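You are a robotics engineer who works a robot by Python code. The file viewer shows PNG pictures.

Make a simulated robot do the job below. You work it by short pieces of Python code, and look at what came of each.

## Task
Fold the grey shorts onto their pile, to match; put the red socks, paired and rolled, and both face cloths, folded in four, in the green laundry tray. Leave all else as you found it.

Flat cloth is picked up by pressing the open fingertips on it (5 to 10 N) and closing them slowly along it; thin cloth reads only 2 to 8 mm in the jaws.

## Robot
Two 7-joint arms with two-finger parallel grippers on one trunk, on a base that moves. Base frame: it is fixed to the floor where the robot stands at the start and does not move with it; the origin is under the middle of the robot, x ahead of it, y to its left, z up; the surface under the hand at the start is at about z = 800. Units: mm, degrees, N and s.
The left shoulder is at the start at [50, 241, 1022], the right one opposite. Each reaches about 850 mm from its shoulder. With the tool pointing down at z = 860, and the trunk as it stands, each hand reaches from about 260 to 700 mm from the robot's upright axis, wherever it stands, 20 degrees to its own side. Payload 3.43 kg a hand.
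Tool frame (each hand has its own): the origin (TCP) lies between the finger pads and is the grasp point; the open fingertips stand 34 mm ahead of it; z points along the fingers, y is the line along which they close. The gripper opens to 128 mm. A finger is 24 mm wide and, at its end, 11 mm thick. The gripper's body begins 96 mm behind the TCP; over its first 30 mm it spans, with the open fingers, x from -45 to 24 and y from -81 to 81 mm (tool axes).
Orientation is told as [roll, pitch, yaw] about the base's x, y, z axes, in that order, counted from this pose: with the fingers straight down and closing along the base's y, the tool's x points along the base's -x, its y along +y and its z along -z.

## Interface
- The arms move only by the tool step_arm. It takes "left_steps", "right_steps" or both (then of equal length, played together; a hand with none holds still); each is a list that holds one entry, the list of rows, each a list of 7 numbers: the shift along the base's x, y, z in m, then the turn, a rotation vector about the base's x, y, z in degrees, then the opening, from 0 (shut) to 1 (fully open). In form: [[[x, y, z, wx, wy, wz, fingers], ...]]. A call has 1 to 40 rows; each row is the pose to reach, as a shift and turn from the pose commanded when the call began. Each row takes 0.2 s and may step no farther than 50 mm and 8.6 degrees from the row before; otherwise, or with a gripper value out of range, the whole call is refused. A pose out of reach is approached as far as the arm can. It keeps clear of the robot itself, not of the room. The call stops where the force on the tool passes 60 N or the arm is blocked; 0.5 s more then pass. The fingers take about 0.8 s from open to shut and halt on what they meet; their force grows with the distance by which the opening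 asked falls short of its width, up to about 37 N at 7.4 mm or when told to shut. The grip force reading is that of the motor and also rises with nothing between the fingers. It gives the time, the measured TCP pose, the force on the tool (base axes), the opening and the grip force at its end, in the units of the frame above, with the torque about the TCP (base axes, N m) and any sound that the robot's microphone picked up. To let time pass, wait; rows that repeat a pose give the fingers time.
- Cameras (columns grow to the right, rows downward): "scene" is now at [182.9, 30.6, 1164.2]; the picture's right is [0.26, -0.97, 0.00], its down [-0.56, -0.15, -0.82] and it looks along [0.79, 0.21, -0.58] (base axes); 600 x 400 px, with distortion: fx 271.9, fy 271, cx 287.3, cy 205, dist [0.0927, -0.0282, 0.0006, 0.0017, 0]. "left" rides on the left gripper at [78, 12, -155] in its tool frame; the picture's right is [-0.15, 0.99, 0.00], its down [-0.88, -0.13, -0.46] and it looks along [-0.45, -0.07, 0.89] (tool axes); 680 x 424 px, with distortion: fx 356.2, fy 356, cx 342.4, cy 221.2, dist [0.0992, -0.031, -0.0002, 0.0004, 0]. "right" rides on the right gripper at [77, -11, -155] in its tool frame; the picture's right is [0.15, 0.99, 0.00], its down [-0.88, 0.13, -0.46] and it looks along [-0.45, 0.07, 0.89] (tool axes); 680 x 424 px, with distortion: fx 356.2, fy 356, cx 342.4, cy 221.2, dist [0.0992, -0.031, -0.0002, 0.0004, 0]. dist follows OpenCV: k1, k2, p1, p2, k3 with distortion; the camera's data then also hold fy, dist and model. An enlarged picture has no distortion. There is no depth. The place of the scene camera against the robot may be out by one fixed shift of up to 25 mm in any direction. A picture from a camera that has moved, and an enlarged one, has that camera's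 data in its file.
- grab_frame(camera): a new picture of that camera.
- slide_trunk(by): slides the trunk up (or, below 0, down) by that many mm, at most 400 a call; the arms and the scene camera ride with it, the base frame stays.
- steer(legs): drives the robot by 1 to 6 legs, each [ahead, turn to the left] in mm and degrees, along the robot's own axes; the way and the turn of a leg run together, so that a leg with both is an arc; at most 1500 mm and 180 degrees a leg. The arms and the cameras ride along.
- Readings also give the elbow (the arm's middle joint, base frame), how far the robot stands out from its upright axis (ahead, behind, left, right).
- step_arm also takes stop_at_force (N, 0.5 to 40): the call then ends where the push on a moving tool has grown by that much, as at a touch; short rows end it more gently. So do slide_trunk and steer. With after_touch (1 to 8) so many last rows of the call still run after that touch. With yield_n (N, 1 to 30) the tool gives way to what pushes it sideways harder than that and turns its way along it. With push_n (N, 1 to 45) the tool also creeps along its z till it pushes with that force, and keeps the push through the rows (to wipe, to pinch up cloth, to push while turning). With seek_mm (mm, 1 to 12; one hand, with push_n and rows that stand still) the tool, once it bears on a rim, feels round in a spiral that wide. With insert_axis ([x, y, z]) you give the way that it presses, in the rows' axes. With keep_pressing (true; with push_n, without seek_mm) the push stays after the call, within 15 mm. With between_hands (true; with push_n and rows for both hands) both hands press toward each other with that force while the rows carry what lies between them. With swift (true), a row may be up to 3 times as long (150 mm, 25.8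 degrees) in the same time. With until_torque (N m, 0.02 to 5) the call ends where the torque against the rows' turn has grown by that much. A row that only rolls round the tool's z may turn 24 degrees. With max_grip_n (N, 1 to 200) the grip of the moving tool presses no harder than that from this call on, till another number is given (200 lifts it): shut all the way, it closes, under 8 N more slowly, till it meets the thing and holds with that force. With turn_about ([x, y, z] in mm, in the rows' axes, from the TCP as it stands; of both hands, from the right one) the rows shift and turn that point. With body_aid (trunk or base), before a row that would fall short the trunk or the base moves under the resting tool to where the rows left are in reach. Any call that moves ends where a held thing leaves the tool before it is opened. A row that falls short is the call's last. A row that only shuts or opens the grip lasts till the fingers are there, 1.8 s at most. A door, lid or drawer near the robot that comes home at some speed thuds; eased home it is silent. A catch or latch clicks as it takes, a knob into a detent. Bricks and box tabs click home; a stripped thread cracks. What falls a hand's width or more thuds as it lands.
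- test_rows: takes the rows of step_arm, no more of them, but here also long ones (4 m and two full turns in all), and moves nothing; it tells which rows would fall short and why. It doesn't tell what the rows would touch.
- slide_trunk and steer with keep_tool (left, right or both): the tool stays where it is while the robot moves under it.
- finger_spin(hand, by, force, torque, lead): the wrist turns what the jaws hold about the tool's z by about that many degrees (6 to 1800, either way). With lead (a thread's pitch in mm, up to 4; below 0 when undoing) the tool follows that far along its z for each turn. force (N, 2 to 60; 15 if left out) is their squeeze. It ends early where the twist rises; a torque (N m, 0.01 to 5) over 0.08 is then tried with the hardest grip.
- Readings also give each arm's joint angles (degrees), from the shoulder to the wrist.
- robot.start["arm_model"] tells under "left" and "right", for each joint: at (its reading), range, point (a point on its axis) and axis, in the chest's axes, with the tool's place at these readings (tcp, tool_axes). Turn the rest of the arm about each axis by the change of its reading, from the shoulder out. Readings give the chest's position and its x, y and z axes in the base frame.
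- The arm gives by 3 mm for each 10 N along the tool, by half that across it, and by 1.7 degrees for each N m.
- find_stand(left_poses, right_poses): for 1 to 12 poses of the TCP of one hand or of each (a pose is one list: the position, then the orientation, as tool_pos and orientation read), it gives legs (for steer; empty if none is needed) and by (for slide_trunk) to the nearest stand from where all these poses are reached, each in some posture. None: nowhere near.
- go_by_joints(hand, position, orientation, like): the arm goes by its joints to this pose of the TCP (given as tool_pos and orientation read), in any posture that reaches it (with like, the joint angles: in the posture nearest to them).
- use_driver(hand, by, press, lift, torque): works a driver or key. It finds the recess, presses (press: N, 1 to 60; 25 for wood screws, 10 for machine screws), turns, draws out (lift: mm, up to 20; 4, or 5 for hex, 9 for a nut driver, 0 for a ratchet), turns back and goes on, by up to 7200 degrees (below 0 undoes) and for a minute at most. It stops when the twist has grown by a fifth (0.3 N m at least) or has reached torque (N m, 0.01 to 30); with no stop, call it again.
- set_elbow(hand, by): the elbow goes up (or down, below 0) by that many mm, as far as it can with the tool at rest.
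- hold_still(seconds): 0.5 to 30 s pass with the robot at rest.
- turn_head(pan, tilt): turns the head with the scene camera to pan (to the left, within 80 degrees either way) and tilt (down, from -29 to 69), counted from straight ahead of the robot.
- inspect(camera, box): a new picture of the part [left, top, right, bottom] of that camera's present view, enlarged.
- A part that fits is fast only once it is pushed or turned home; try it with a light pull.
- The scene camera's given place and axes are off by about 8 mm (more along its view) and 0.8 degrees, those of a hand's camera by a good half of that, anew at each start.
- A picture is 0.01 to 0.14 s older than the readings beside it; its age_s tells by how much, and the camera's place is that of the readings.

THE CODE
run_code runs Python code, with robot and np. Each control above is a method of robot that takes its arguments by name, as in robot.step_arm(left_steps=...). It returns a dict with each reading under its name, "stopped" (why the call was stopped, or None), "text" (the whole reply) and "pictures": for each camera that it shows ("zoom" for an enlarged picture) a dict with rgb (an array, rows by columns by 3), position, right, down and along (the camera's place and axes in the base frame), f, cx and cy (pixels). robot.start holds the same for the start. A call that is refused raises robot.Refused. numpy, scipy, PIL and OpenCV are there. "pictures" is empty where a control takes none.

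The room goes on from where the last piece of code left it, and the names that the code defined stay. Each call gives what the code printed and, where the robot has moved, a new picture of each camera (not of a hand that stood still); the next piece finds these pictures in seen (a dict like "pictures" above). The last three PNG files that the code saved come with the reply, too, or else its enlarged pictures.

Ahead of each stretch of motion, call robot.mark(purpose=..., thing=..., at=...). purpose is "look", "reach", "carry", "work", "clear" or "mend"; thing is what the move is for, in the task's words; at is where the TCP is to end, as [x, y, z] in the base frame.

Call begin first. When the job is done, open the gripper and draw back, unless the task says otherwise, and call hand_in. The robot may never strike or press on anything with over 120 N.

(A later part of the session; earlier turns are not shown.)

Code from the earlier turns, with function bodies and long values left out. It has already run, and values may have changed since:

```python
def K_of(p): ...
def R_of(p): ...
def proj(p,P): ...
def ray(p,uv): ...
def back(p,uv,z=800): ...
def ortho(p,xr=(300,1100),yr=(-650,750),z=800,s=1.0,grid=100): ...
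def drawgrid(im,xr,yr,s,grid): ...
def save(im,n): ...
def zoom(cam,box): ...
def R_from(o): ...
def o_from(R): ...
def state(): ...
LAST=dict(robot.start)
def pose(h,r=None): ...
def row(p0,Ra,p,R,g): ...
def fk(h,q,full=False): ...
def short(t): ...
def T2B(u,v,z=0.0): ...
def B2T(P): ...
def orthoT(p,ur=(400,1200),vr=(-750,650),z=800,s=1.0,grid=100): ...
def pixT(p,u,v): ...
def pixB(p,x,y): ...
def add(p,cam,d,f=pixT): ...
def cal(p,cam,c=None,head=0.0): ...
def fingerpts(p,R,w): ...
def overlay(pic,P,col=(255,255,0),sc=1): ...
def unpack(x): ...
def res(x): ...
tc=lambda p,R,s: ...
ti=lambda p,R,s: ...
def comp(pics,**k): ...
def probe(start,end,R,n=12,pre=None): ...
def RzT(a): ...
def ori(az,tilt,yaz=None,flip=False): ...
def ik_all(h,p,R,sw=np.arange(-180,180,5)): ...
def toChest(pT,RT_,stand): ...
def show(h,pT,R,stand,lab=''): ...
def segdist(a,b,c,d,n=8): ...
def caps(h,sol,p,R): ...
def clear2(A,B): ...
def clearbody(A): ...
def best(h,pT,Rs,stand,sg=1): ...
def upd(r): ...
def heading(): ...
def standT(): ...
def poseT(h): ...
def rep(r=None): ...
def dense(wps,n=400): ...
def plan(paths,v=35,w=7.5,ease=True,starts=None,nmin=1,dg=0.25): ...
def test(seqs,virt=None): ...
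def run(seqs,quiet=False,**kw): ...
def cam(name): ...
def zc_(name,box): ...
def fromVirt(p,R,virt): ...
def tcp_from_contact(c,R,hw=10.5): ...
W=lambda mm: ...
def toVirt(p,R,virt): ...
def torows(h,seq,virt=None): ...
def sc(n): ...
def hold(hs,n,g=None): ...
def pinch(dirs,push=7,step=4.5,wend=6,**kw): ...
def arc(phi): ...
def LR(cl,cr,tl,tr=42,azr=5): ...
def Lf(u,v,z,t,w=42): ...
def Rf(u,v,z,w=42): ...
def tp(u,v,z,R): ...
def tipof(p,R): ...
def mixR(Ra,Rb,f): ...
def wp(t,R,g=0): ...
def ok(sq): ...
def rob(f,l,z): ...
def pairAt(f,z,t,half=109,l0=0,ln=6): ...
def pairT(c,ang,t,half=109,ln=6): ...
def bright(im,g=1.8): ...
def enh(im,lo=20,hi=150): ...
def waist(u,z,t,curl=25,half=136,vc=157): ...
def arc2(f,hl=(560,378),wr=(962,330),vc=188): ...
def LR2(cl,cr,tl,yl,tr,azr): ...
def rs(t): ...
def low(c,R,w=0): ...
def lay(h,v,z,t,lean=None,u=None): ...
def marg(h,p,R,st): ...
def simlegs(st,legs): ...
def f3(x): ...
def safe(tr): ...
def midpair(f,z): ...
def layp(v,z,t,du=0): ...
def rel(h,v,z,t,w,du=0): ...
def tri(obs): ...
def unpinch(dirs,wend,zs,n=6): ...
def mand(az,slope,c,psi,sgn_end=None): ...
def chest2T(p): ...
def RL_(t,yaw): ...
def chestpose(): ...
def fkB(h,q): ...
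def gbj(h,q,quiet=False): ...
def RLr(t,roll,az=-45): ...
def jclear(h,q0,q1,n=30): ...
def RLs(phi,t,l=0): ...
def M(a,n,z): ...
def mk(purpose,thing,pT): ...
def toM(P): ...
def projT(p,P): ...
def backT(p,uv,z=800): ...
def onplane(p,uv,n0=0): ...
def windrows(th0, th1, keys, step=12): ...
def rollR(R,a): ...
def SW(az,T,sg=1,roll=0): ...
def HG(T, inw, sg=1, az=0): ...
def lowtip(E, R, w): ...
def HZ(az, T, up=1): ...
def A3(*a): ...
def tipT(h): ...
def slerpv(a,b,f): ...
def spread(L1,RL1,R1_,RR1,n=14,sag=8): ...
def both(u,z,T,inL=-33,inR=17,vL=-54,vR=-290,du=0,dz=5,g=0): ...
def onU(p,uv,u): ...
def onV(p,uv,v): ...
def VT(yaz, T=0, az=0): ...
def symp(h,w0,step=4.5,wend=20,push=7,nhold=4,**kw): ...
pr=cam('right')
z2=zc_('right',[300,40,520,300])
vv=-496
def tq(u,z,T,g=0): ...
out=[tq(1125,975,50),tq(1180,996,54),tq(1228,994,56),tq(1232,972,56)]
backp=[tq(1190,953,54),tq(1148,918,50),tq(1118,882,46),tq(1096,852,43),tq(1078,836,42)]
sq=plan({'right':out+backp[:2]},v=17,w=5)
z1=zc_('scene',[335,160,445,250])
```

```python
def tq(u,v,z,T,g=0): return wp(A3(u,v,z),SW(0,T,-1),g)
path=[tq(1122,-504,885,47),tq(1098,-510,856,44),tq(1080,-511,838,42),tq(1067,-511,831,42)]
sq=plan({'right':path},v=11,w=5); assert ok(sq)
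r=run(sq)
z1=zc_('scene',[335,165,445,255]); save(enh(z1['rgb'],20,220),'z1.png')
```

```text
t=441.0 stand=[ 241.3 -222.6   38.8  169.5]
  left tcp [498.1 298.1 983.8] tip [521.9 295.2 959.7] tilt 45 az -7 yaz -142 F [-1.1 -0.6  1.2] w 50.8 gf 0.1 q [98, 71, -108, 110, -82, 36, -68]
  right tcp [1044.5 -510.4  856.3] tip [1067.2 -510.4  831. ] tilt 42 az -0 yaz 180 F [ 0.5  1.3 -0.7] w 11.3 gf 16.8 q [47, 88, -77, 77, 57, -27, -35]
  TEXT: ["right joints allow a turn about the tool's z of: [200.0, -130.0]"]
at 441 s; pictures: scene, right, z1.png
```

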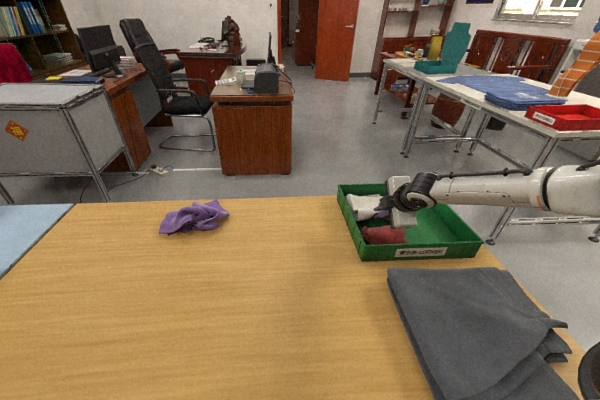

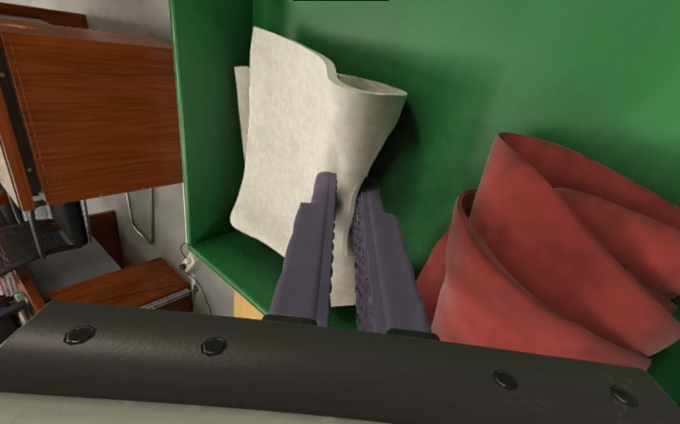

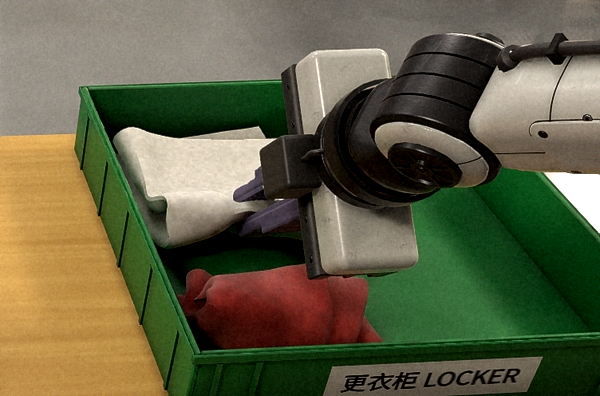

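```python
pr=cam('right'); z2=zc_('right',[200,10,440,270]); save(enh(z2['rgb'],10,220),'z2.png')
print('lower corner',tri([(pr,(236,68)),(z1,(259,126))]))
print('top corner',backT(pr,(254,28),820),backT(pr,(254,28),830))
print('fold corner',tri([(pr,(231,220)),(z1,(122,130))]))
print('wall foot',backT(pr,(251,10),803),backT(pr,(238,232),803))
```

```text
lower corner (array([1187.8, -554.9,  821.9]), [1.4, 1.4])
top corner [1168.36701986 -581.25565995  820.        ] [1154.82621547 -581.6943244   830.        ]
fold corner (array([1180.2, -439.8,  829.7]), [0.3, 0.3])
wall foot [1194.97377929 -590.79123575  803.        ] [1209.78574518 -405.19203513  803.        ]
at 441 s; pictures: z2.png
```

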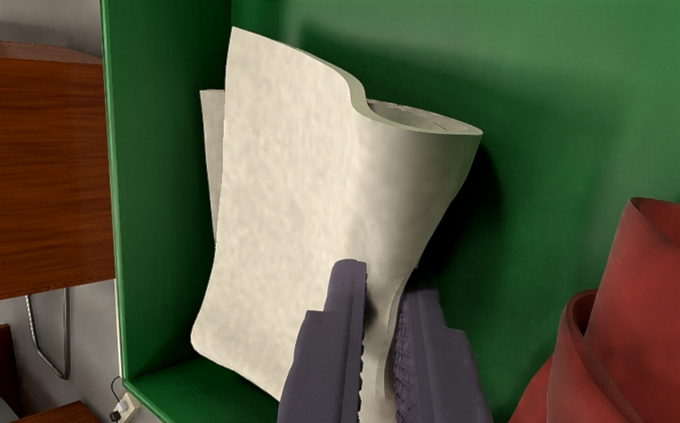

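```python
p0=tq(1059,-511,829,42)
s0=plan({'right':[p0]},v=5,ease=False)
p1=tq(1061,-511,833,42,W(26))
s1=plan({'right':[p1]},dg=0.07,ease=False,starts={'right':(p0[0],p0[1],W(11))})
rest=[tq(1045,-511,843,42,W(32)),tq(1025,-511,868,42,W(36)),tq(1005,-511,905,42,W(40)),tq(985,-490,965,42,W(44))]
s2=plan({'right':rest},v=14,starts={'right':p1})
sq={'right':s0['right']+s1['right']+s2['right']}; assert ok(sq)
mk('clear','white face cloth',rest[-1][0])
r=run(sq)
ps=cam('scene'); pr=cam('right')
z1=zc_('scene',[335,170,435,245]); save(enh(z1['rgb'],20,220),'z1.png')
```

```text
t=444.8 stand=[ 241.3 -222.6   38.8  169.2]
  left tcp [498.1 298.  983.8] tip [521.9 295.1 959.7] tilt 45 az -7 yaz -142 F [-0.7 -0.7  1.3] w 50.8 gf 0.0 q [98, 71, -108, 110, -82, 36, -68]
  right tcp [ 961.8 -490.3  991. ] tip [ 984.4 -490.4  965.7] tilt 42 az -0 yaz -180 F [-0.9  0.3 -1.3] w 42.3 gf 0.1 q [52, 110, -68, 108, 61, -44, -32]
  TEXT: ["right joints allow a turn about the tool's z of: [210.0, -300.0]"]
at 445 s; pictures: scene, right, z1.png
```

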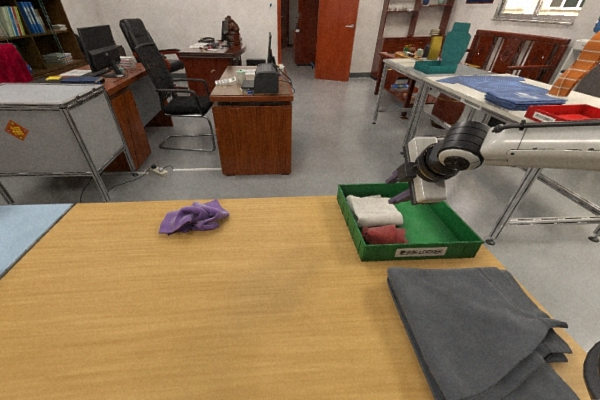

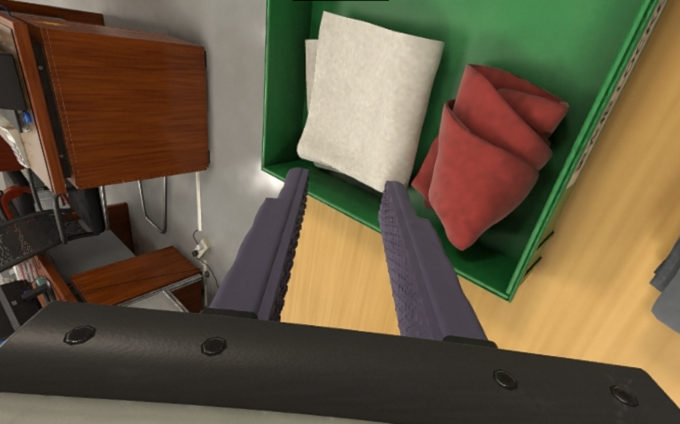

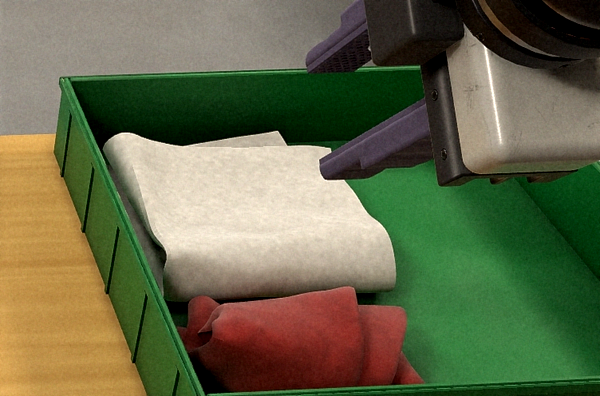

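```python
z2=zc_('right',[275,0,475,210]); save(enh(z2['rgb'],10,230),'z2.png')
z3=zc_('right',[400,40,600,260]); save(enh(z3['rgb'],10,200),'z3.png')
im=orthoT(pr,ur=(890,1210),vr=(-720,-400),z=822,s=2.0,grid=50); save(im,'o.png')
```

```text
at 445 s; pictures: z2.png, z3.png, o.png
```

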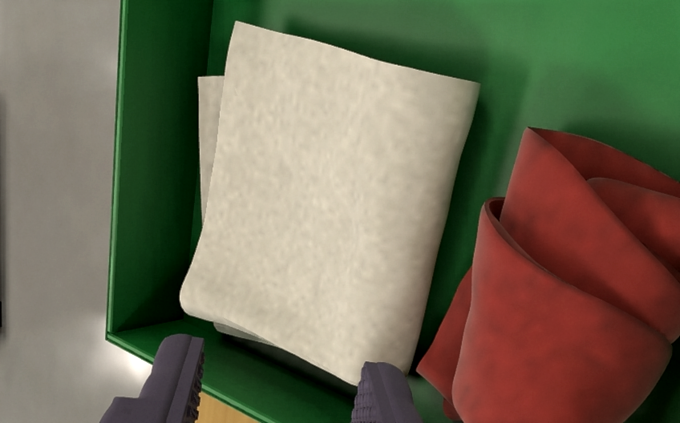

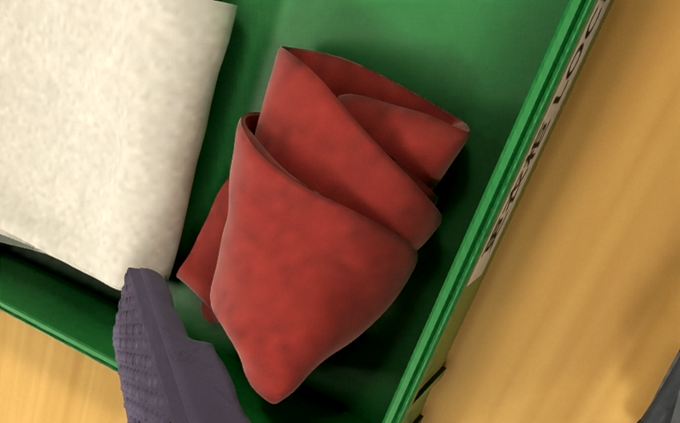

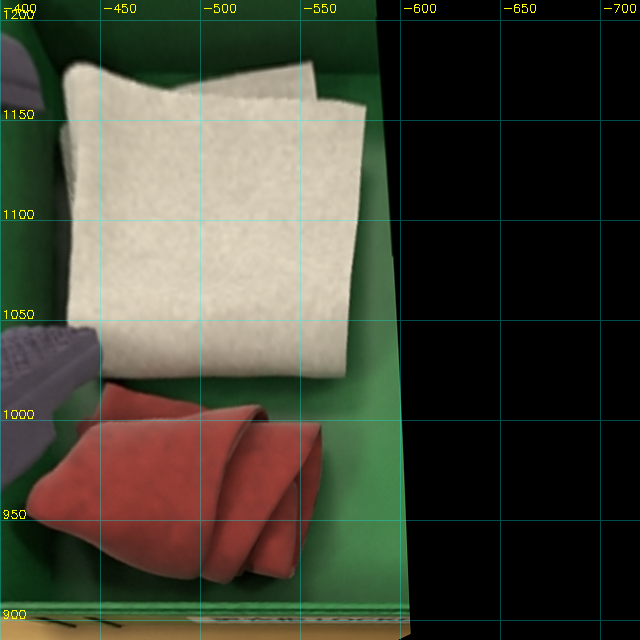

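```python
print('lower corner',tri([(z2,(198,76)),(z1,(278,131))]))
print('top fold corner',tri([(z2,(181,300)),(z1,(112,135))]))
print('fold2 right',tri([(z2,(479,83)),(z1,(394,250))]))
for zz in (815,822,830): print(zz,'top corner',np.round(backT(z2,(236,21),zz)),'lower-left',np.round(backT(z2,(217,328),zz)))
z4=zc_('scene',[345,188,405,232]); save(enh(z4['rgb'],10,220),'z4.png')
```

```text
lower corner (array([1181.3, -555.2,  821.1]), [1.4, 1.4])
top fold corner (array([1172.6, -439.5,  827.7]), [2.0, 2.0])
fold2 right (array([1018.1, -566.8,  842.3]), [7.9, 7.9])
815 top corner [1163. -583.  815.] lower-left [1151. -428.  815.]
822 top corner [1156. -582.  822.] lower-left [1145. -431.  822.]
830 top corner [1148. -582.  830.] lower-left [1137. -435.  830.]
at 445 s; pictures: z4.png
```

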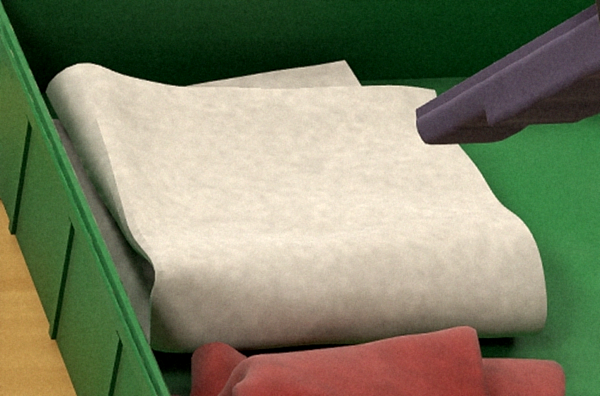

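```python
zP0=zc_('scene',[150,185,240,245]); save(enh(zP0['rgb'],10,200),'zp0.png')
V5=(241,-222,-5,169)
print('left would ride to',toVirt(*poseT('left'),V5)[0]); print(safe(simlegs(standT(),[[0,-43.5]])))
mk('reach','purple face cloth',A3(1020,135,840))
r=upd(robot.steer(legs=[[0,-43.5]],keep_tool='right')); rep(r)
r=upd(robot.turn_head(pan=12,tilt=32))
ps=cam('scene'); pl=cam('left')
uv=projT(ps,A3(1110,60,825)); zP1=zc_('scene',[int(uv[0]-48),int(uv[1]-32),int(uv[0]+48),int(uv[1]+32)]); save(enh(zP1['rgb'],10,200),'zp1.png')
```

```text
left would ride to [786.6415668  -24.04156855 983.6       ]
edge margin 39.0 leg dist 581.0 u range 241.0 241.0
True
t=451.7 stand=[ 239.1 -219.6   -5.   169.4]
  left tcp [786.  -25.1 984.1] tip [801.2 -43.5 959.9] tilt 45 az -50 yaz 174 F [-0.2 -0.1  1.1] w 50.8 gf 0.1 q [98, 71, -106, 110, -82, 36, -67]
  right tcp [ 961.5 -491.2  990.6] tip [ 984.1 -491.3  965.3] tilt 42 az -0 yaz -180 F [ 0.2 -0.5 -0.4] w 42.3 gf 0.0 q [74, 27, -64, 65, 48, -63, -59]
at 453 s; pictures: scene, left, zp0.png, zp1.png
```

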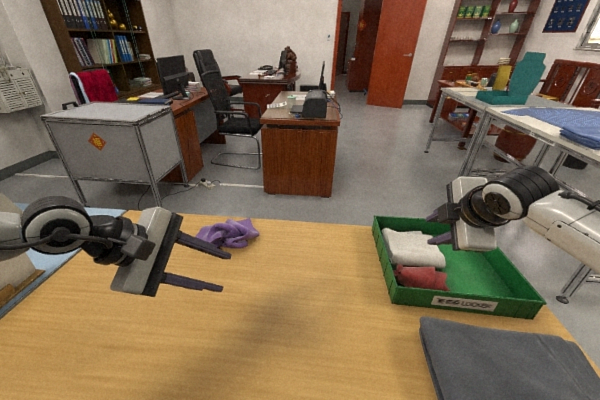

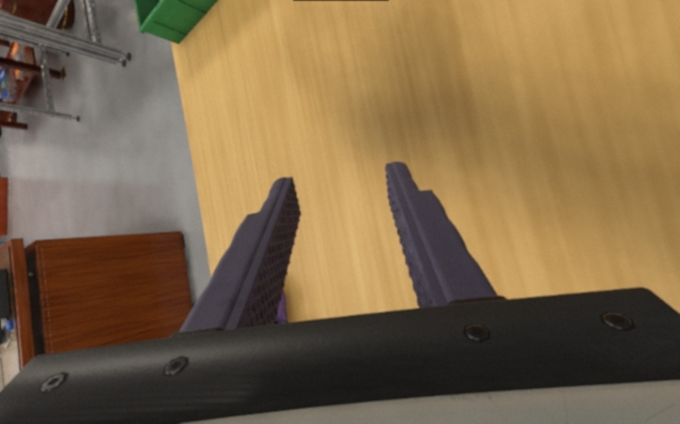

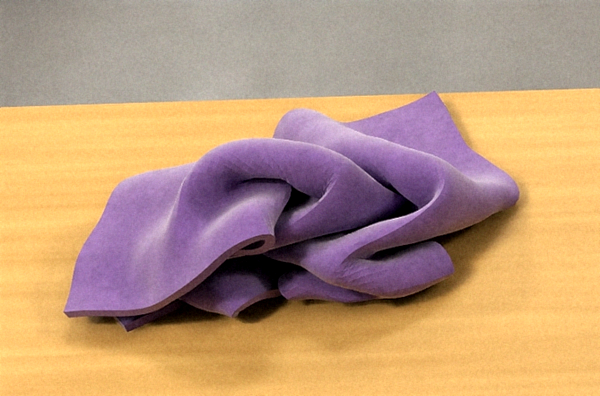

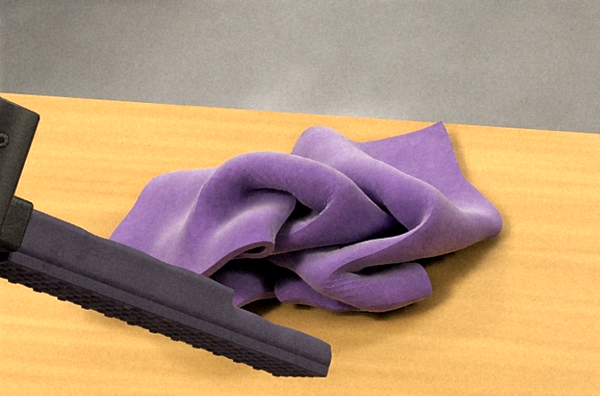

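```python
print(tri([(zP0,(65,313)),(z3_:=zP0,(65,313))]) if False else '')
for zz in (806,815,825): print(zz,np.round(backT(zP0,(65,313),zz)),np.round(backT(zP0,(150,308),zz)),np.round(backT(zP0,(128,330),zz)),np.round(backT(zP0,(120,183),zz)))
for az,T in ((0,50),(-10,50),(-20,50)):
    R=SW(az,T,-1)
    sq=plan({'left':[wp(A3(985,140,870),R,W(36)),wp(A3(1030,138,824),R,W(32)),wp(A3(1066,136,822),R,W(32))]},v=40)
    print(az,T,test(sq))
    show('left',*wp(A3(1066,136,822),R)[:2],standT())
```

```text
806 [1046.  159.  806.] [1047.  122.  806.] [1032.  127.  806.] [1144.  162.  806.]
815 [1035.  154.  815.] [1036.  117.  815.] [1022.  122.  815.] [1132.  156.  815.]
825 [1023.  147.  825.] [1024.  111.  825.] [1010.  117.  825.] [1118.  150.  825.]
0 50 every row is in reach
 left sw 10 140 best 60 [  59.   29.  -50.   34. -128.   30.  -85.] m 32 elb [ 294.  380. -132.]
 left sw -30 140 best -10 [ 54.  11.  20.  34.   9. -40.  66.] m 32 elb [ 305.  308. -164.]
-10 50 every row is in reach
 left sw -10 150 best 10 [  58.   20.    1.   22. -141.   38. -130.] m 20 elb [ 309.  346. -135.]
 left sw -30 150 best -30 [ 61.  13.  39.  22.   8. -42.  39.] m 20 elb [ 320.  323. -131.]
-20 50 left hand would fall short: row 10, 11 (row 10: the arm is stretched; short by 4.0 mm and 0.0 degrees; the last pose is in reach with the trunk moved by -50.0 mm; with body_aid the robot looks for a place from which the rows are in reach)
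 left none
at 453 s; pictures: scene
```

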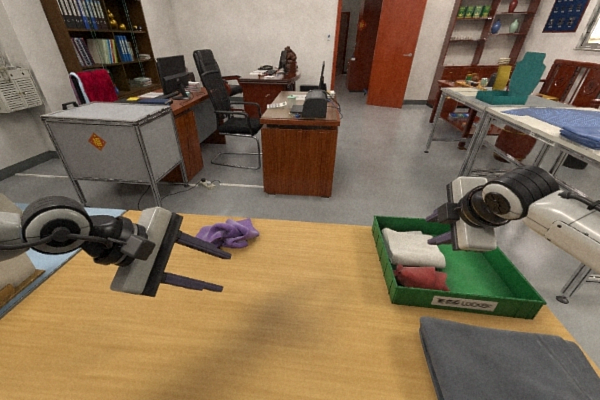

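```python
RA=SW(-8,50,-1)
R1=HZ(62,84,-1)
pathL=[wp(A3(900,70,925),mixR(poseT('left')[1],RA,0.6),W(46)),wp(A3(985,152,868),RA,W(44))]
pathR=[wp(A3(880,-410,1000),mixR(poseT('right')[1],R1,0.45),W(50)),wp(A3(760,-320,1005),R1,W(56))]
sq=plan({'left':pathL,'right':pathR},v=28,w=7)
assert ok(sq)
mk('reach','purple face cloth',wp(A3(1060,145,820),RA)[0])
r=run(sq)
ps=cam('scene'); pl=cam('left'); pr=cam('right')
P1=A3(1038,152,814)
uv=projT(pl,P1); z4=zc_('left',[int(uv[0]-75),int(uv[1]-75),int(uv[0]+65),int(uv[1]+50)]); save(enh(z4['rgb'],10,200),'z4.png')
uv=projT(pr,P1); z5=zc_('right',[int(uv[0]-55),max(0,int(uv[1]-40)),int(uv[0]+45),max(0,int(uv[1]-40))+70]); save(enh(z5['rgb'],10,200),'z5.png')
```

```text
t=457.2 stand=[ 239.1 -219.6   -5.   169.4]
  left tcp [959.1 156.  889.9] tip [984.9 152.4 868. ] tilt 50 az -8 yaz 172 F [-1.3  0.1  0.3] w 44.8 gf 0.1 q [84, 57, -110, 70, -110, 17, -59]
  right tcp [ 744.2 -348.9 1007.6] tip [ 760.2 -319.1 1004.1] tilt 84 az 62 yaz 152 F [-2.4  0.2  0. ] w 54.7 gf 0.0 q [23, 42, -28, 104, 112, -40, -62]
  TEXT: ["left joints allow a turn about the tool's z of: [170.0, -250.0]", "right joints allow a turn about the tool's z of: [270.0, -110.0]"]
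at 457 s; pictures: scene, right, left, z4.png, z5.png
```

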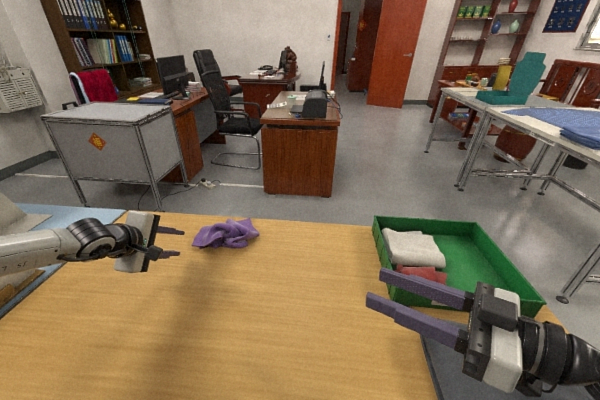

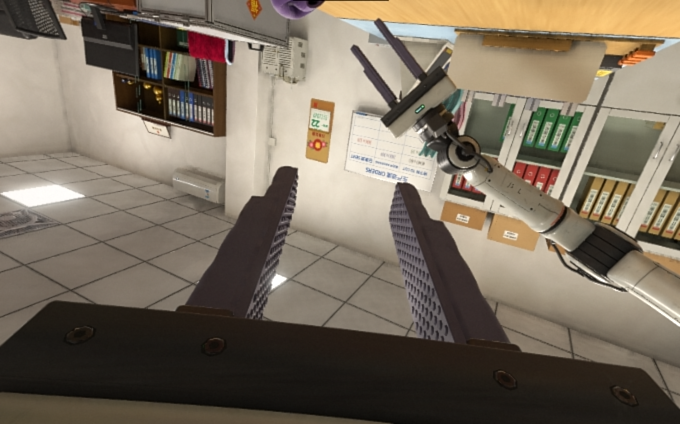

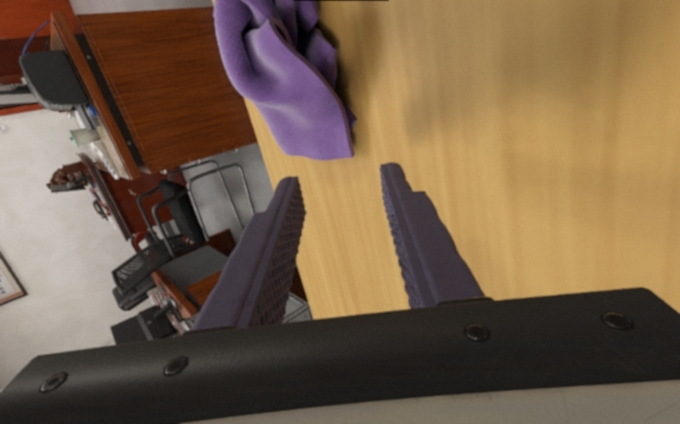

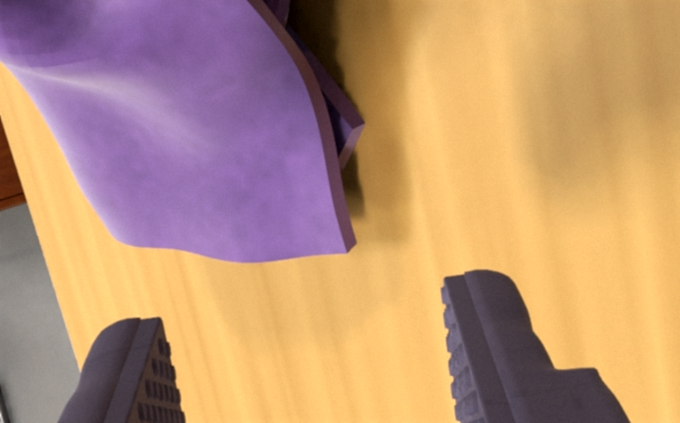

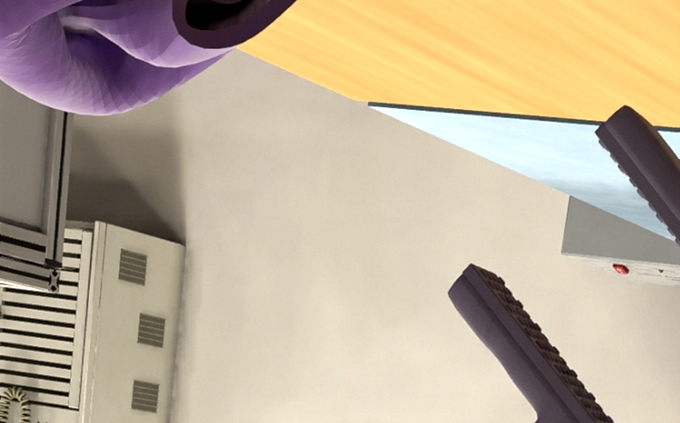

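```python
z1=zc_('scene',[165,215,245,268]); save(enh(z1['rgb'],10,200),'z1.png')
print(projT(z1,P1))
print('p1 top',tri([(z4,(346,252)),(zP0,(65,311))]))
print('p1 bottom',tri([(z4,(356,244)),(zP0,(67,317))]))
print('p2 bottom',tri([(z4,(364,124)),(zP0,(128,331))]))
```

```text
[190.12014956 226.8588392 ]
p1 top (array([1023.2,  147.1,  827.4]), [1.0, 1.0])
p1 bottom (array([1020.6,  145.7,  826.3]), [1.1, 1.1])
p2 bottom (array([1026.1,  124.3,  812.5]), [1.5, 1.5])
at 457 s; pictures: z1.png
```

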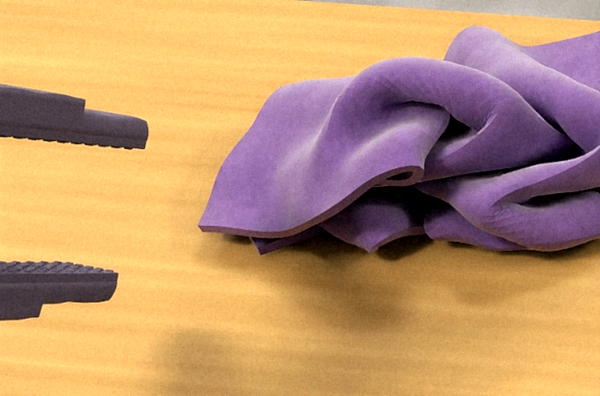

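```python
pL,RL=poseT('left'); tipL=pL+34*RL[:,2]
w=LAST['left_gripper_width']
for s,d in [(-1,0),(-1,11),(1,0),(1,11)]:
    for x in (12,-12):
        P=tipL+RL[:,1]*(w/2+d)*s+RL[:,0]*x; print(s,d,x,np.round(P),np.round(projT(z1,P)),np.round(projT(z4,P)))
print(tri([(z4,(346,252)),(z1,(200,225))]),tri([(z4,(364,124)),(z1,(261,254))]))
for zz in (803,810,815,820,825): print(zz,np.round(backT(z4,(356,244),zz)),np.round(backT(z4,(364,124),zz)),np.round(backT(z1,(202,232),zz)),np.round(backT(z1,(261,254),zz)))
```

```text
-1 0 12 [997. 138. 885.] [147. 152.] [173. 305.]
-1 0 -12 [1001.  162.  885.] [ 90. 142.] [201. 437.]
-1 11 12 [1004.  137.  894.] [153. 123.] [107. 314.]
-1 11 -12 [1008.  161.  894.] [ 97. 113.] [138. 445.]
1 0 12 [969. 143. 851.] [121. 271.] [448. 267.]
1 0 -12 [972. 166. 851.] [ 65. 260.] [462. 403.]
1 11 12 [962. 144. 842.] [115. 301.] [517. 258.]
1 11 -12 [965. 167. 842.] [ 58. 289.] [527. 395.]
(array([1047.2,  152.8,  808.9]), [1.2, 1.2]) (array([1043.4,  126.4,  798.8]), [1.1, 1.1])
803 [1052.  153.  803.] [1040.  126.  803.] [1048.  153.  803.] [1037.  123.  803.]
810 [1043.  151.  810.] [1031.  125.  810.] [1040.  148.  810.] [1029.  119.  810.]
815 [1037.  150.  815.] [1025.  124.  815.] [1034.  145.  815.] [1024.  116.  815.]
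820 [1031.  148.  820.] [1019.  124.  820.] [1029.  142.  820.] [1018.  113.  820.]
825 [1024.  147.  825.] [1013.  123.  825.] [1023.  139.  825.] [1013.  110.  825.]
at 457 s; pictures: none, as the robot has not moved
```

```python
z6=zc_('left',[230,0,400,170]); save(enh(z6['rgb'],10,200),'z6.png')
save(enh(z1['rgb'],10,160),'z1.png')
```

```text
at 457 s; pictures: z6.png, z1.png
```

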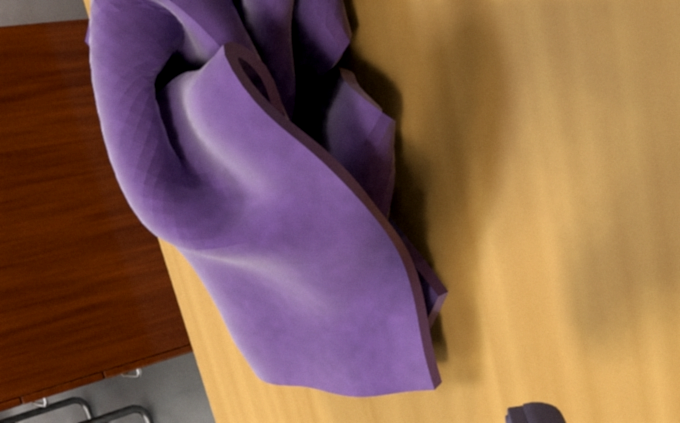

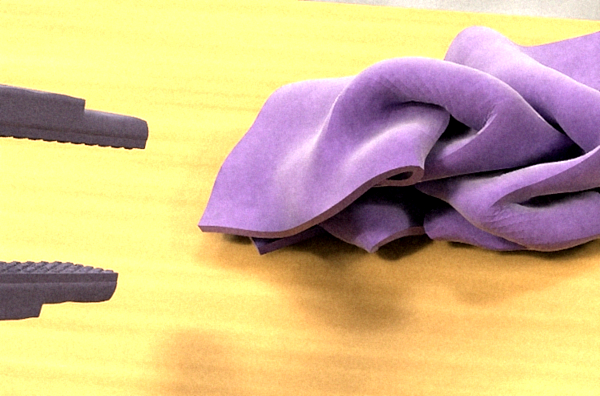

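```python
e1=np.array([(200,225),(225,228),(250,231),(275,233),(298,228),(320,216),(340,201),(360,187),(378,174),(400,167),(418,166)],float)+np.array([3,2])
e2=np.array([(432,388),(424,350),(416,310),(408,275),(396,247),(375,215),(345,182),(310,150),(280,122),(255,95),(235,68),(224,46)],float)
def densify(e,n=20): return np.vstack([np.linspace(e[i],e[i+1],n,endpoint=False) for i in range(len(e)-1)]+[e[-1:]])
E2=densify(e2)
for uv in e1:
    zs=np.arange(798,880,0.5); Ps=np.array([backT(z1,uv,z) for z in zs]); Q=np.array([projT(z6,P) for P in Ps])
    d=np.linalg.norm(Q[:,None]-E2[None],axis=2).min(1); i=d.argmin(); print(uv,np.round(Ps[i]),round(d[i],1))
print(tri([(z1,(421,168)),(z6,(224,46))]), tri([(z1,(373,254)),(z6,(395,119))]))
```

```text
[203. 227.] [1013.  132.  836.] 0.2
[228. 230.] [1010.  120.  838.] 0.3
[253. 233.] [1007.  109.  840.] 5.7
[278. 235.] [1045.  118.  808.] 13.0
[301. 230.] [1059.  115.  798.] 9.7
[323. 218.] [1062.  106.  804.] 0.1
[343. 203.] [1048.   89.  824.] 0.3
[363. 189.] [1050.   81.  830.] 0.4
[381. 176.] [1049.   71.  839.] 0.3
[403. 169.] [1061.   67.  834.] 0.2
[421. 168.] [1083.   68.  817.] 0.3
(array([1047.4,   53.4,  847.9]), [1.4, 1.4]) (array([1043.1,   77.5,  804. ]), [1.2, 1.2])
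at 457 s; pictures: none, as the robot has not moved
```

```python
for uv in e2: print(uv,np.round(onU(z6,uv,1046)))
print()
for uv in e1: print(uv,np.round(onU(z1,uv,1046)))
print('lower layer',[np.round(backT(z6,uv,806)) for uv in [(440,293),(400,235),(390,205),(390,122),(345,72)]])
```

```text
[432. 388.] [1046.  152.  812.]
[424. 350.] [1046.  141.  812.]
[416. 310.] [1046.  129.  811.]
[408. 275.] [1046.  119.  811.]
[396. 247.] [1046.  110.  813.]
[375. 215.] [1046.  100.  818.]
[345. 182.] [1046.   90.  825.]
[310. 150.] [1046.   81.  833.]
[280. 122.] [1046.   73.  840.]
[255.  95.] [1046.   66.  845.]
[235.  68.] [1046.   59.  849.]
[224.  46.] [1046.   54.  850.]

[203. 227.] [1046.  151.  807.]
[228. 230.] [1046.  140.  807.]
[253. 233.] [1046.  130.  806.]
[278. 235.] [1046.  119.  806.]
[301. 230.] [1046.  108.  810.]
[323. 218.] [1046.   98.  817.]
[343. 203.] [1046.   88.  826.]
[363. 189.] [1046.   79.  834.]
[381. 176.] [1046.   70.  842.]
[403. 169.] [1046.   60.  846.]
[421. 168.] [1046.   53.  847.]
lower layer [array([1040.,  126.,  806.]), array([1052.,  108.,  806.]), array([1053.,   99.,  806.]), array([1045.,   78.,  806.]), array([1060.,   62.,  806.])]
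at 457 s; pictures: none, as the robot has not moved
```

```python
RA=SW(-5,52,-1)
path=[wp(lowtip((1005,95,832),RA,48),RA,W(48)),wp(lowtip((1030,78,821),RA,48),RA,W(48)),wp(lowtip((1064,75,821),RA,48),RA,W(48))]
sq=plan({'left':path},v=14,w=6,dg=0.1)
for w,e in [(40,(1065,75,822)),(31,(1066,75,824)),(22,(1067,75,826)),(14,(1068,75,828))]: sq['left'].append(wp(lowtip(e,RA,w),RA,W(w)))
sq['left']+=[wp(lowtip((1068,75,829),RA,6),RA,0.0)]*2
assert ok(sq)
mk('reach','purple face cloth',sq['left'][-1][0])
r=run(sq)
z1=zc_('scene',[175,215,265,272]); save(enh(z1['rgb'],10,200),'z1.png')
```

```text
t=461.4 stand=[ 239.1 -219.6   -5.   169.6]
  left tcp [1043.1   76.6  852.9] tip [1069.8   74.3  832. ] tilt 52 az -5 yaz 175 F [-1.9 -0.3  0.5] w 8.8 gf 27.6 q [76, 31, -108, 40, -103, 15, -60]
  right tcp [ 744.1 -348.8 1007.6] tip [ 760.1 -319.  1004.1] tilt 84 az 62 yaz 152 F [-2.4  0.2 -0.1] w 54.7 gf 0.1 q [23, 41, -28, 104, 112, -40, -62]
  TEXT: ["left joints allow a turn about the tool's z of: [110.0, -280.0]"]
at 462 s; pictures: scene, left, z1.png
```

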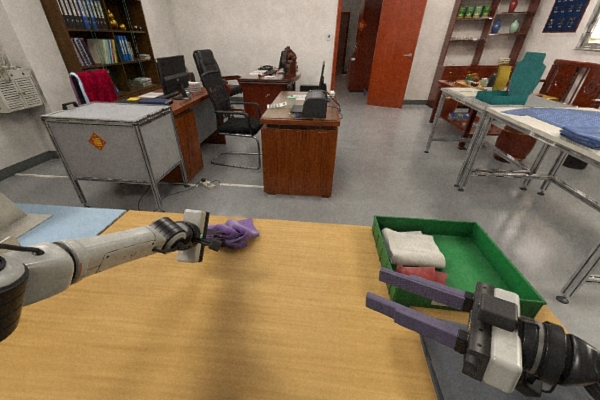

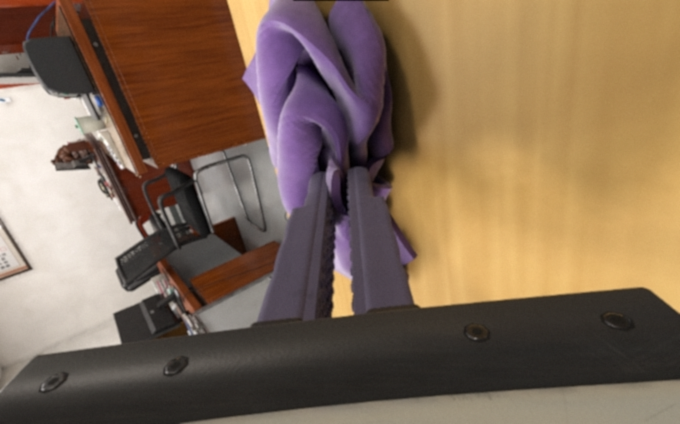

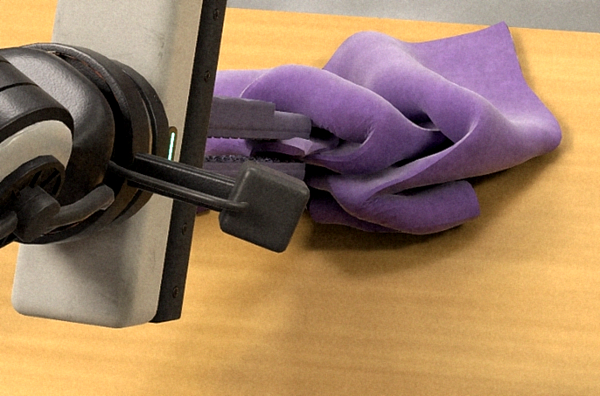

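```python
pathL=[wp(A3(1055,72,900),SW(-6,51,-1)),wp(A3(990,35,1040),SW(-15,47,-1)),wp(A3(900,-35,1160),SW(-30,42,-1)),wp(A3(840,-85,1205),SW(-40,38,-1))]
sq=plan({'left':pathL},v=28,w=7)
assert ok(sq)
mk('work','purple face cloth',pathL[-1][0])
r=run(sq)
upd(robot.hold_still(seconds=1.0))
z1=zc_('scene',[170,130,340,300]); z2=zc_('right',[240,0,480,330]); z3=zc_('left',[300,0,640,300])
for z,n in ((z1,'z1'),(z2,'z2'),(z3,'z3')): save(enh(z['rgb'],10,190),n+'.png')
```

```text
t=468.0 stand=[ 239.1 -219.6   -5.   169.1]
  left tcp [ 823.6  -71.1 1231.2] tip [ 839.6  -84.5 1204.3] tilt 38 az -40 yaz 140 F [-1.5 -0.2  0.6] w 8.7 gf 27.2 q [124, 49, -96, 89, -73, 72, -82]
  right tcp [ 744.1 -348.8 1007.3] tip [ 760.  -319.  1003.8] tilt 84 az 62 yaz 152 F [-2.1  0.4  0.3] w 54.7 gf 0.1 q [23, 41, -28, 104, 112, -40, -62]
  TEXT: ["left joints allow a turn about the tool's z of: [90.0, -270.0]"]
at 469 s; pictures: scene, left, z1.png, z2.png, z3.png
```

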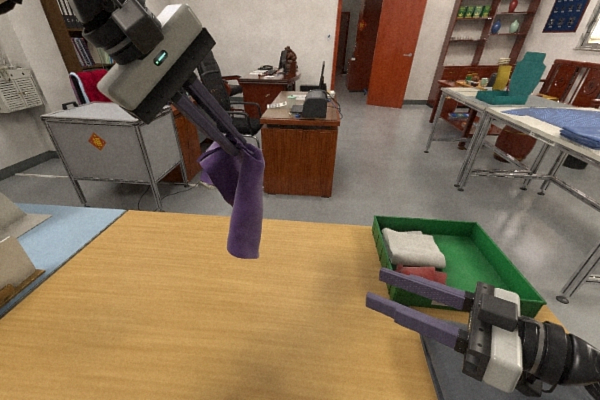

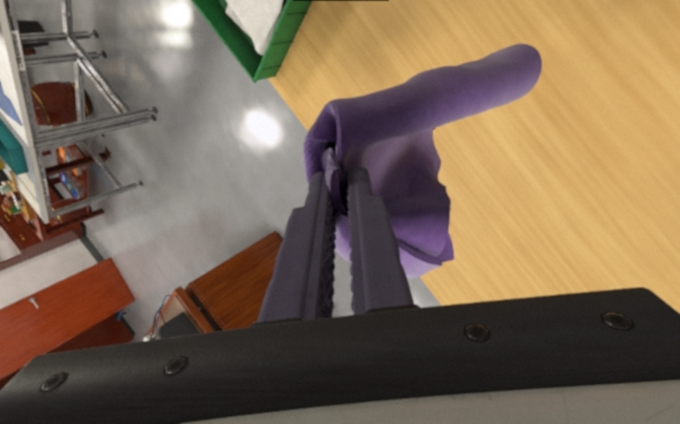

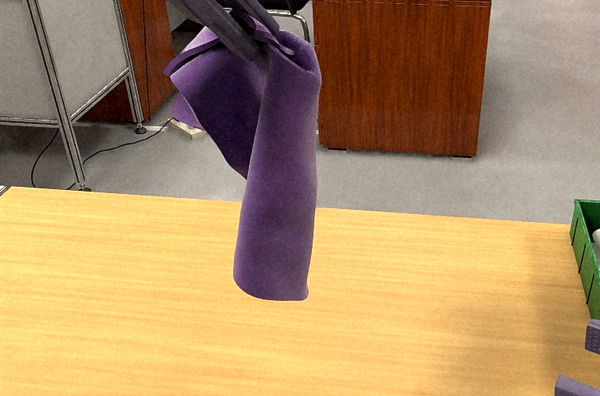

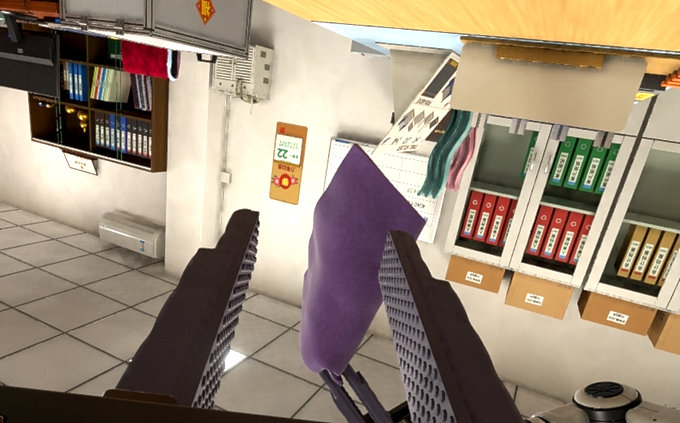

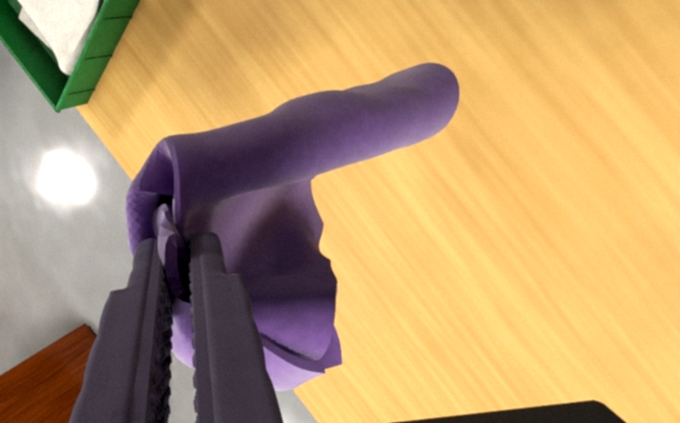

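```python
z4=zc_('right',[290,100,420,200]); z5=zc_('scene',[205,215,285,268]); z6=zc_('scene',[185,130,275,215])
for z,n in ((z4,'z4'),(z5,'z5'),(z6,'z6')): save(enh(z['rgb'],10,150),n+'.png')
print('low',tri([(z2,(356,144)),(z1,(308,296))]))
print('side',tri([(z2,(425,221)),(z1,(250,296)),(z3,(450,75))]))
print('p1',tri([(z1,(165,70)),(z3,(325,372))]),'p2',tri([(z1,(170,118)),(z3,(342,362))]))
print(tipT('left'))
```

```text
low (array([ 834.1, -109. ,  978.1]), [0.7, 0.7])
side (array([ 770.2,  -82. , 1034.7]), [2.4, 2.5, 4.4])
p1 (array([ 838.4,  -12.9, 1180.4]), [0.0, 0.0]) p2 (array([ 870.9,    3.6, 1125.5]), [1.7, 1.7])
[ 839.81210848  -84.52012593 1204.73472958]
at 469 s; pictures: z4.png, z5.png, z6.png
```

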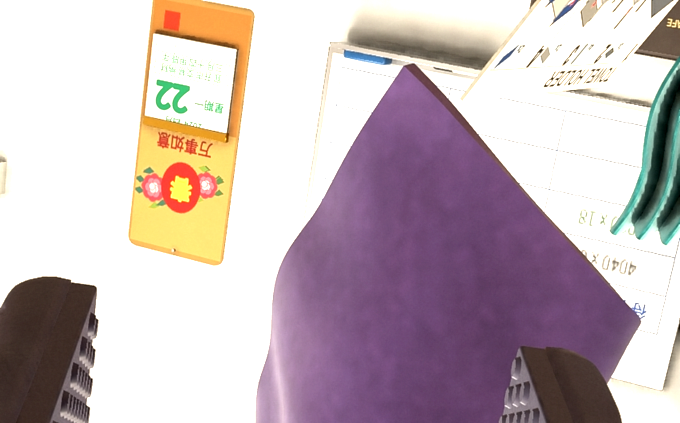

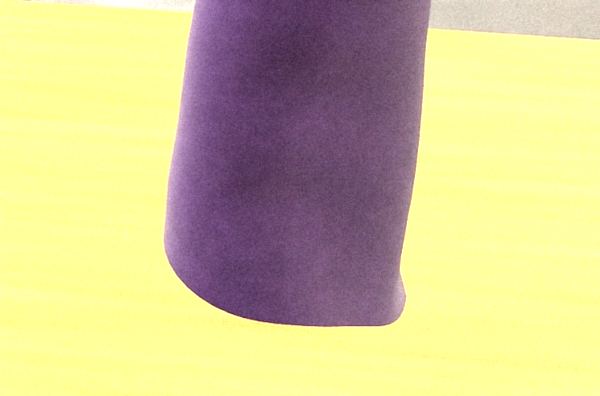

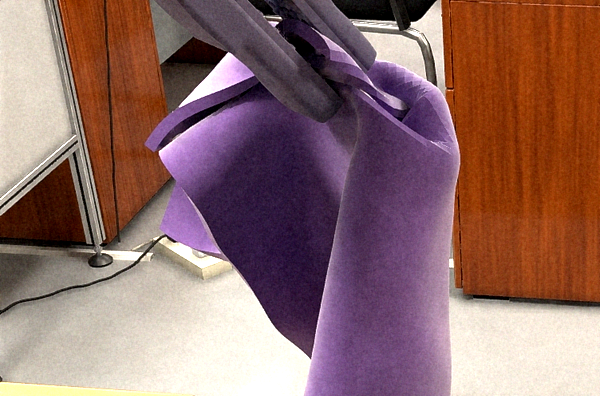

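```python
tL=A3(790,-110,1225); Rl=SW(-100,30,-1)
sq=plan({'left':[wp(tL,Rl)]},v=16,w=5)
assert ok(sq)
mk('work','purple face cloth',wp(tL,Rl)[0])
r=run(sq)
upd(robot.hold_still(seconds=0.8))
z1=zc_('scene',[190,115,370,295]); z2=zc_('right',[280,20,540,330]); z3=zc_('left',[280,0,620,300])
for z,n in ((z1,'z1'),(z2,'z2'),(z3,'z3')): save(enh(z['rgb'],10,170),n+'.png')
```

```text
t=472.4 stand=[ 239.1 -219.6   -5.   169.4]
  left tcp [ 792.9  -93.1 1254.1] tip [ 789.7 -109.8 1224.7] tilt 30 az -101 yaz 80 F [ 1.1 -0.2  1.2] w 8.5 gf 27.1 q [116, 29, -86, 49, -53, 106, -152]
  right tcp [ 744.1 -348.8 1007.6] tip [ 760.  -319.  1004.1] tilt 84 az 62 yaz 152 F [-2.6  0.2  0.3] w 54.7 gf 0.0 q [23, 41, -28, 104, 112, -40, -62]
  TEXT: ["left joints allow a turn about the tool's z of: [20.0, -340.0]"]
at 473 s; pictures: scene, left, z1.png, z2.png, z3.png
```

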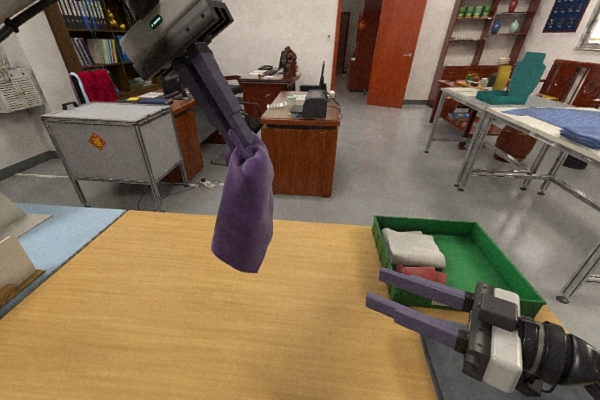

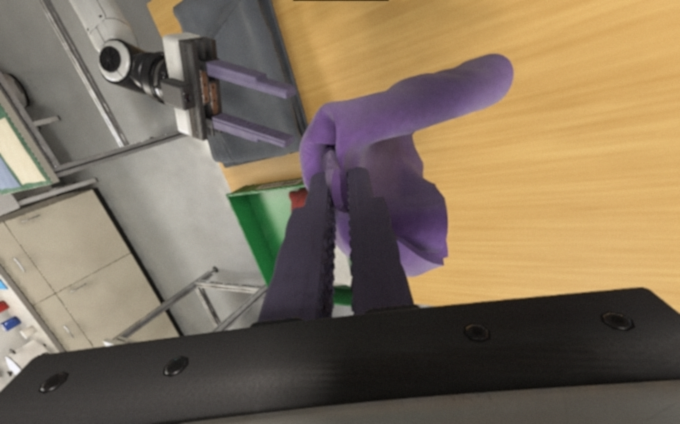

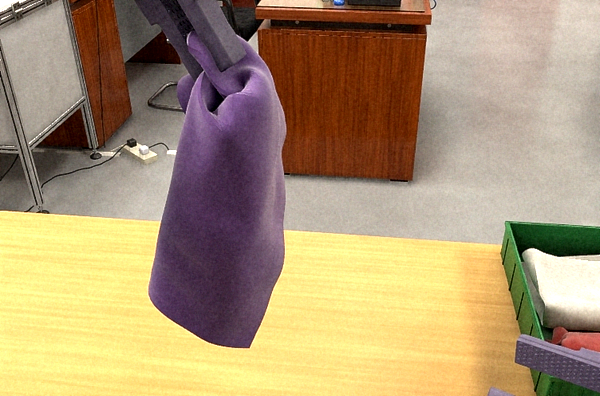

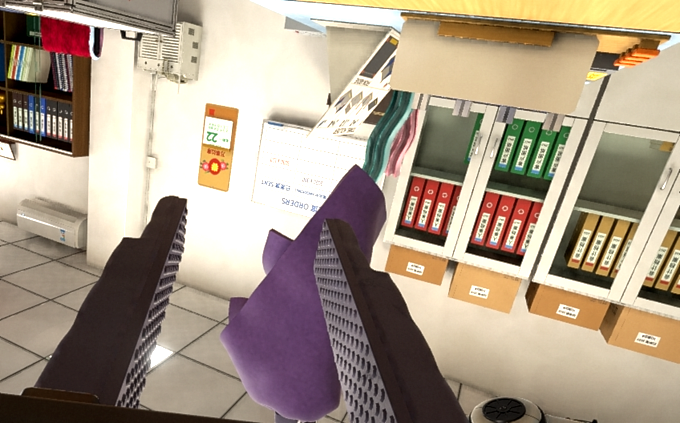

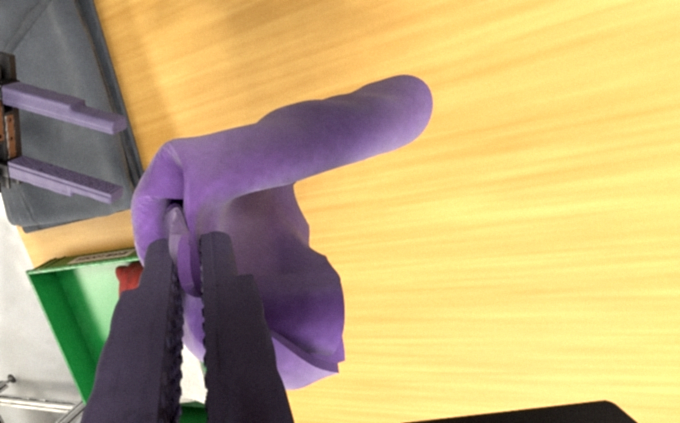

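```python
P,e=tri([(z1,(249,347)),(z2,(356,165))]); print(P,e)
uv=projT(cam('right'),P); z4=zc_('right',[int(uv[0]-55),int(uv[1]-15),int(uv[0]+45),int(uv[1]+70)])
uv=projT(cam('scene'),P); z5=zc_('scene',[int(uv[0]-55),int(uv[1]-50),int(uv[0]+35),int(uv[1]+10)])
for z,n in ((z4,'z4'),(z5,'z5')): save(enh(z['rgb'],10,130),n+'.png')
```

```text
[ 772.8 -118.   996. ] [0.2, 0.2]
at 473 s; pictures: z4.png, z5.png
```

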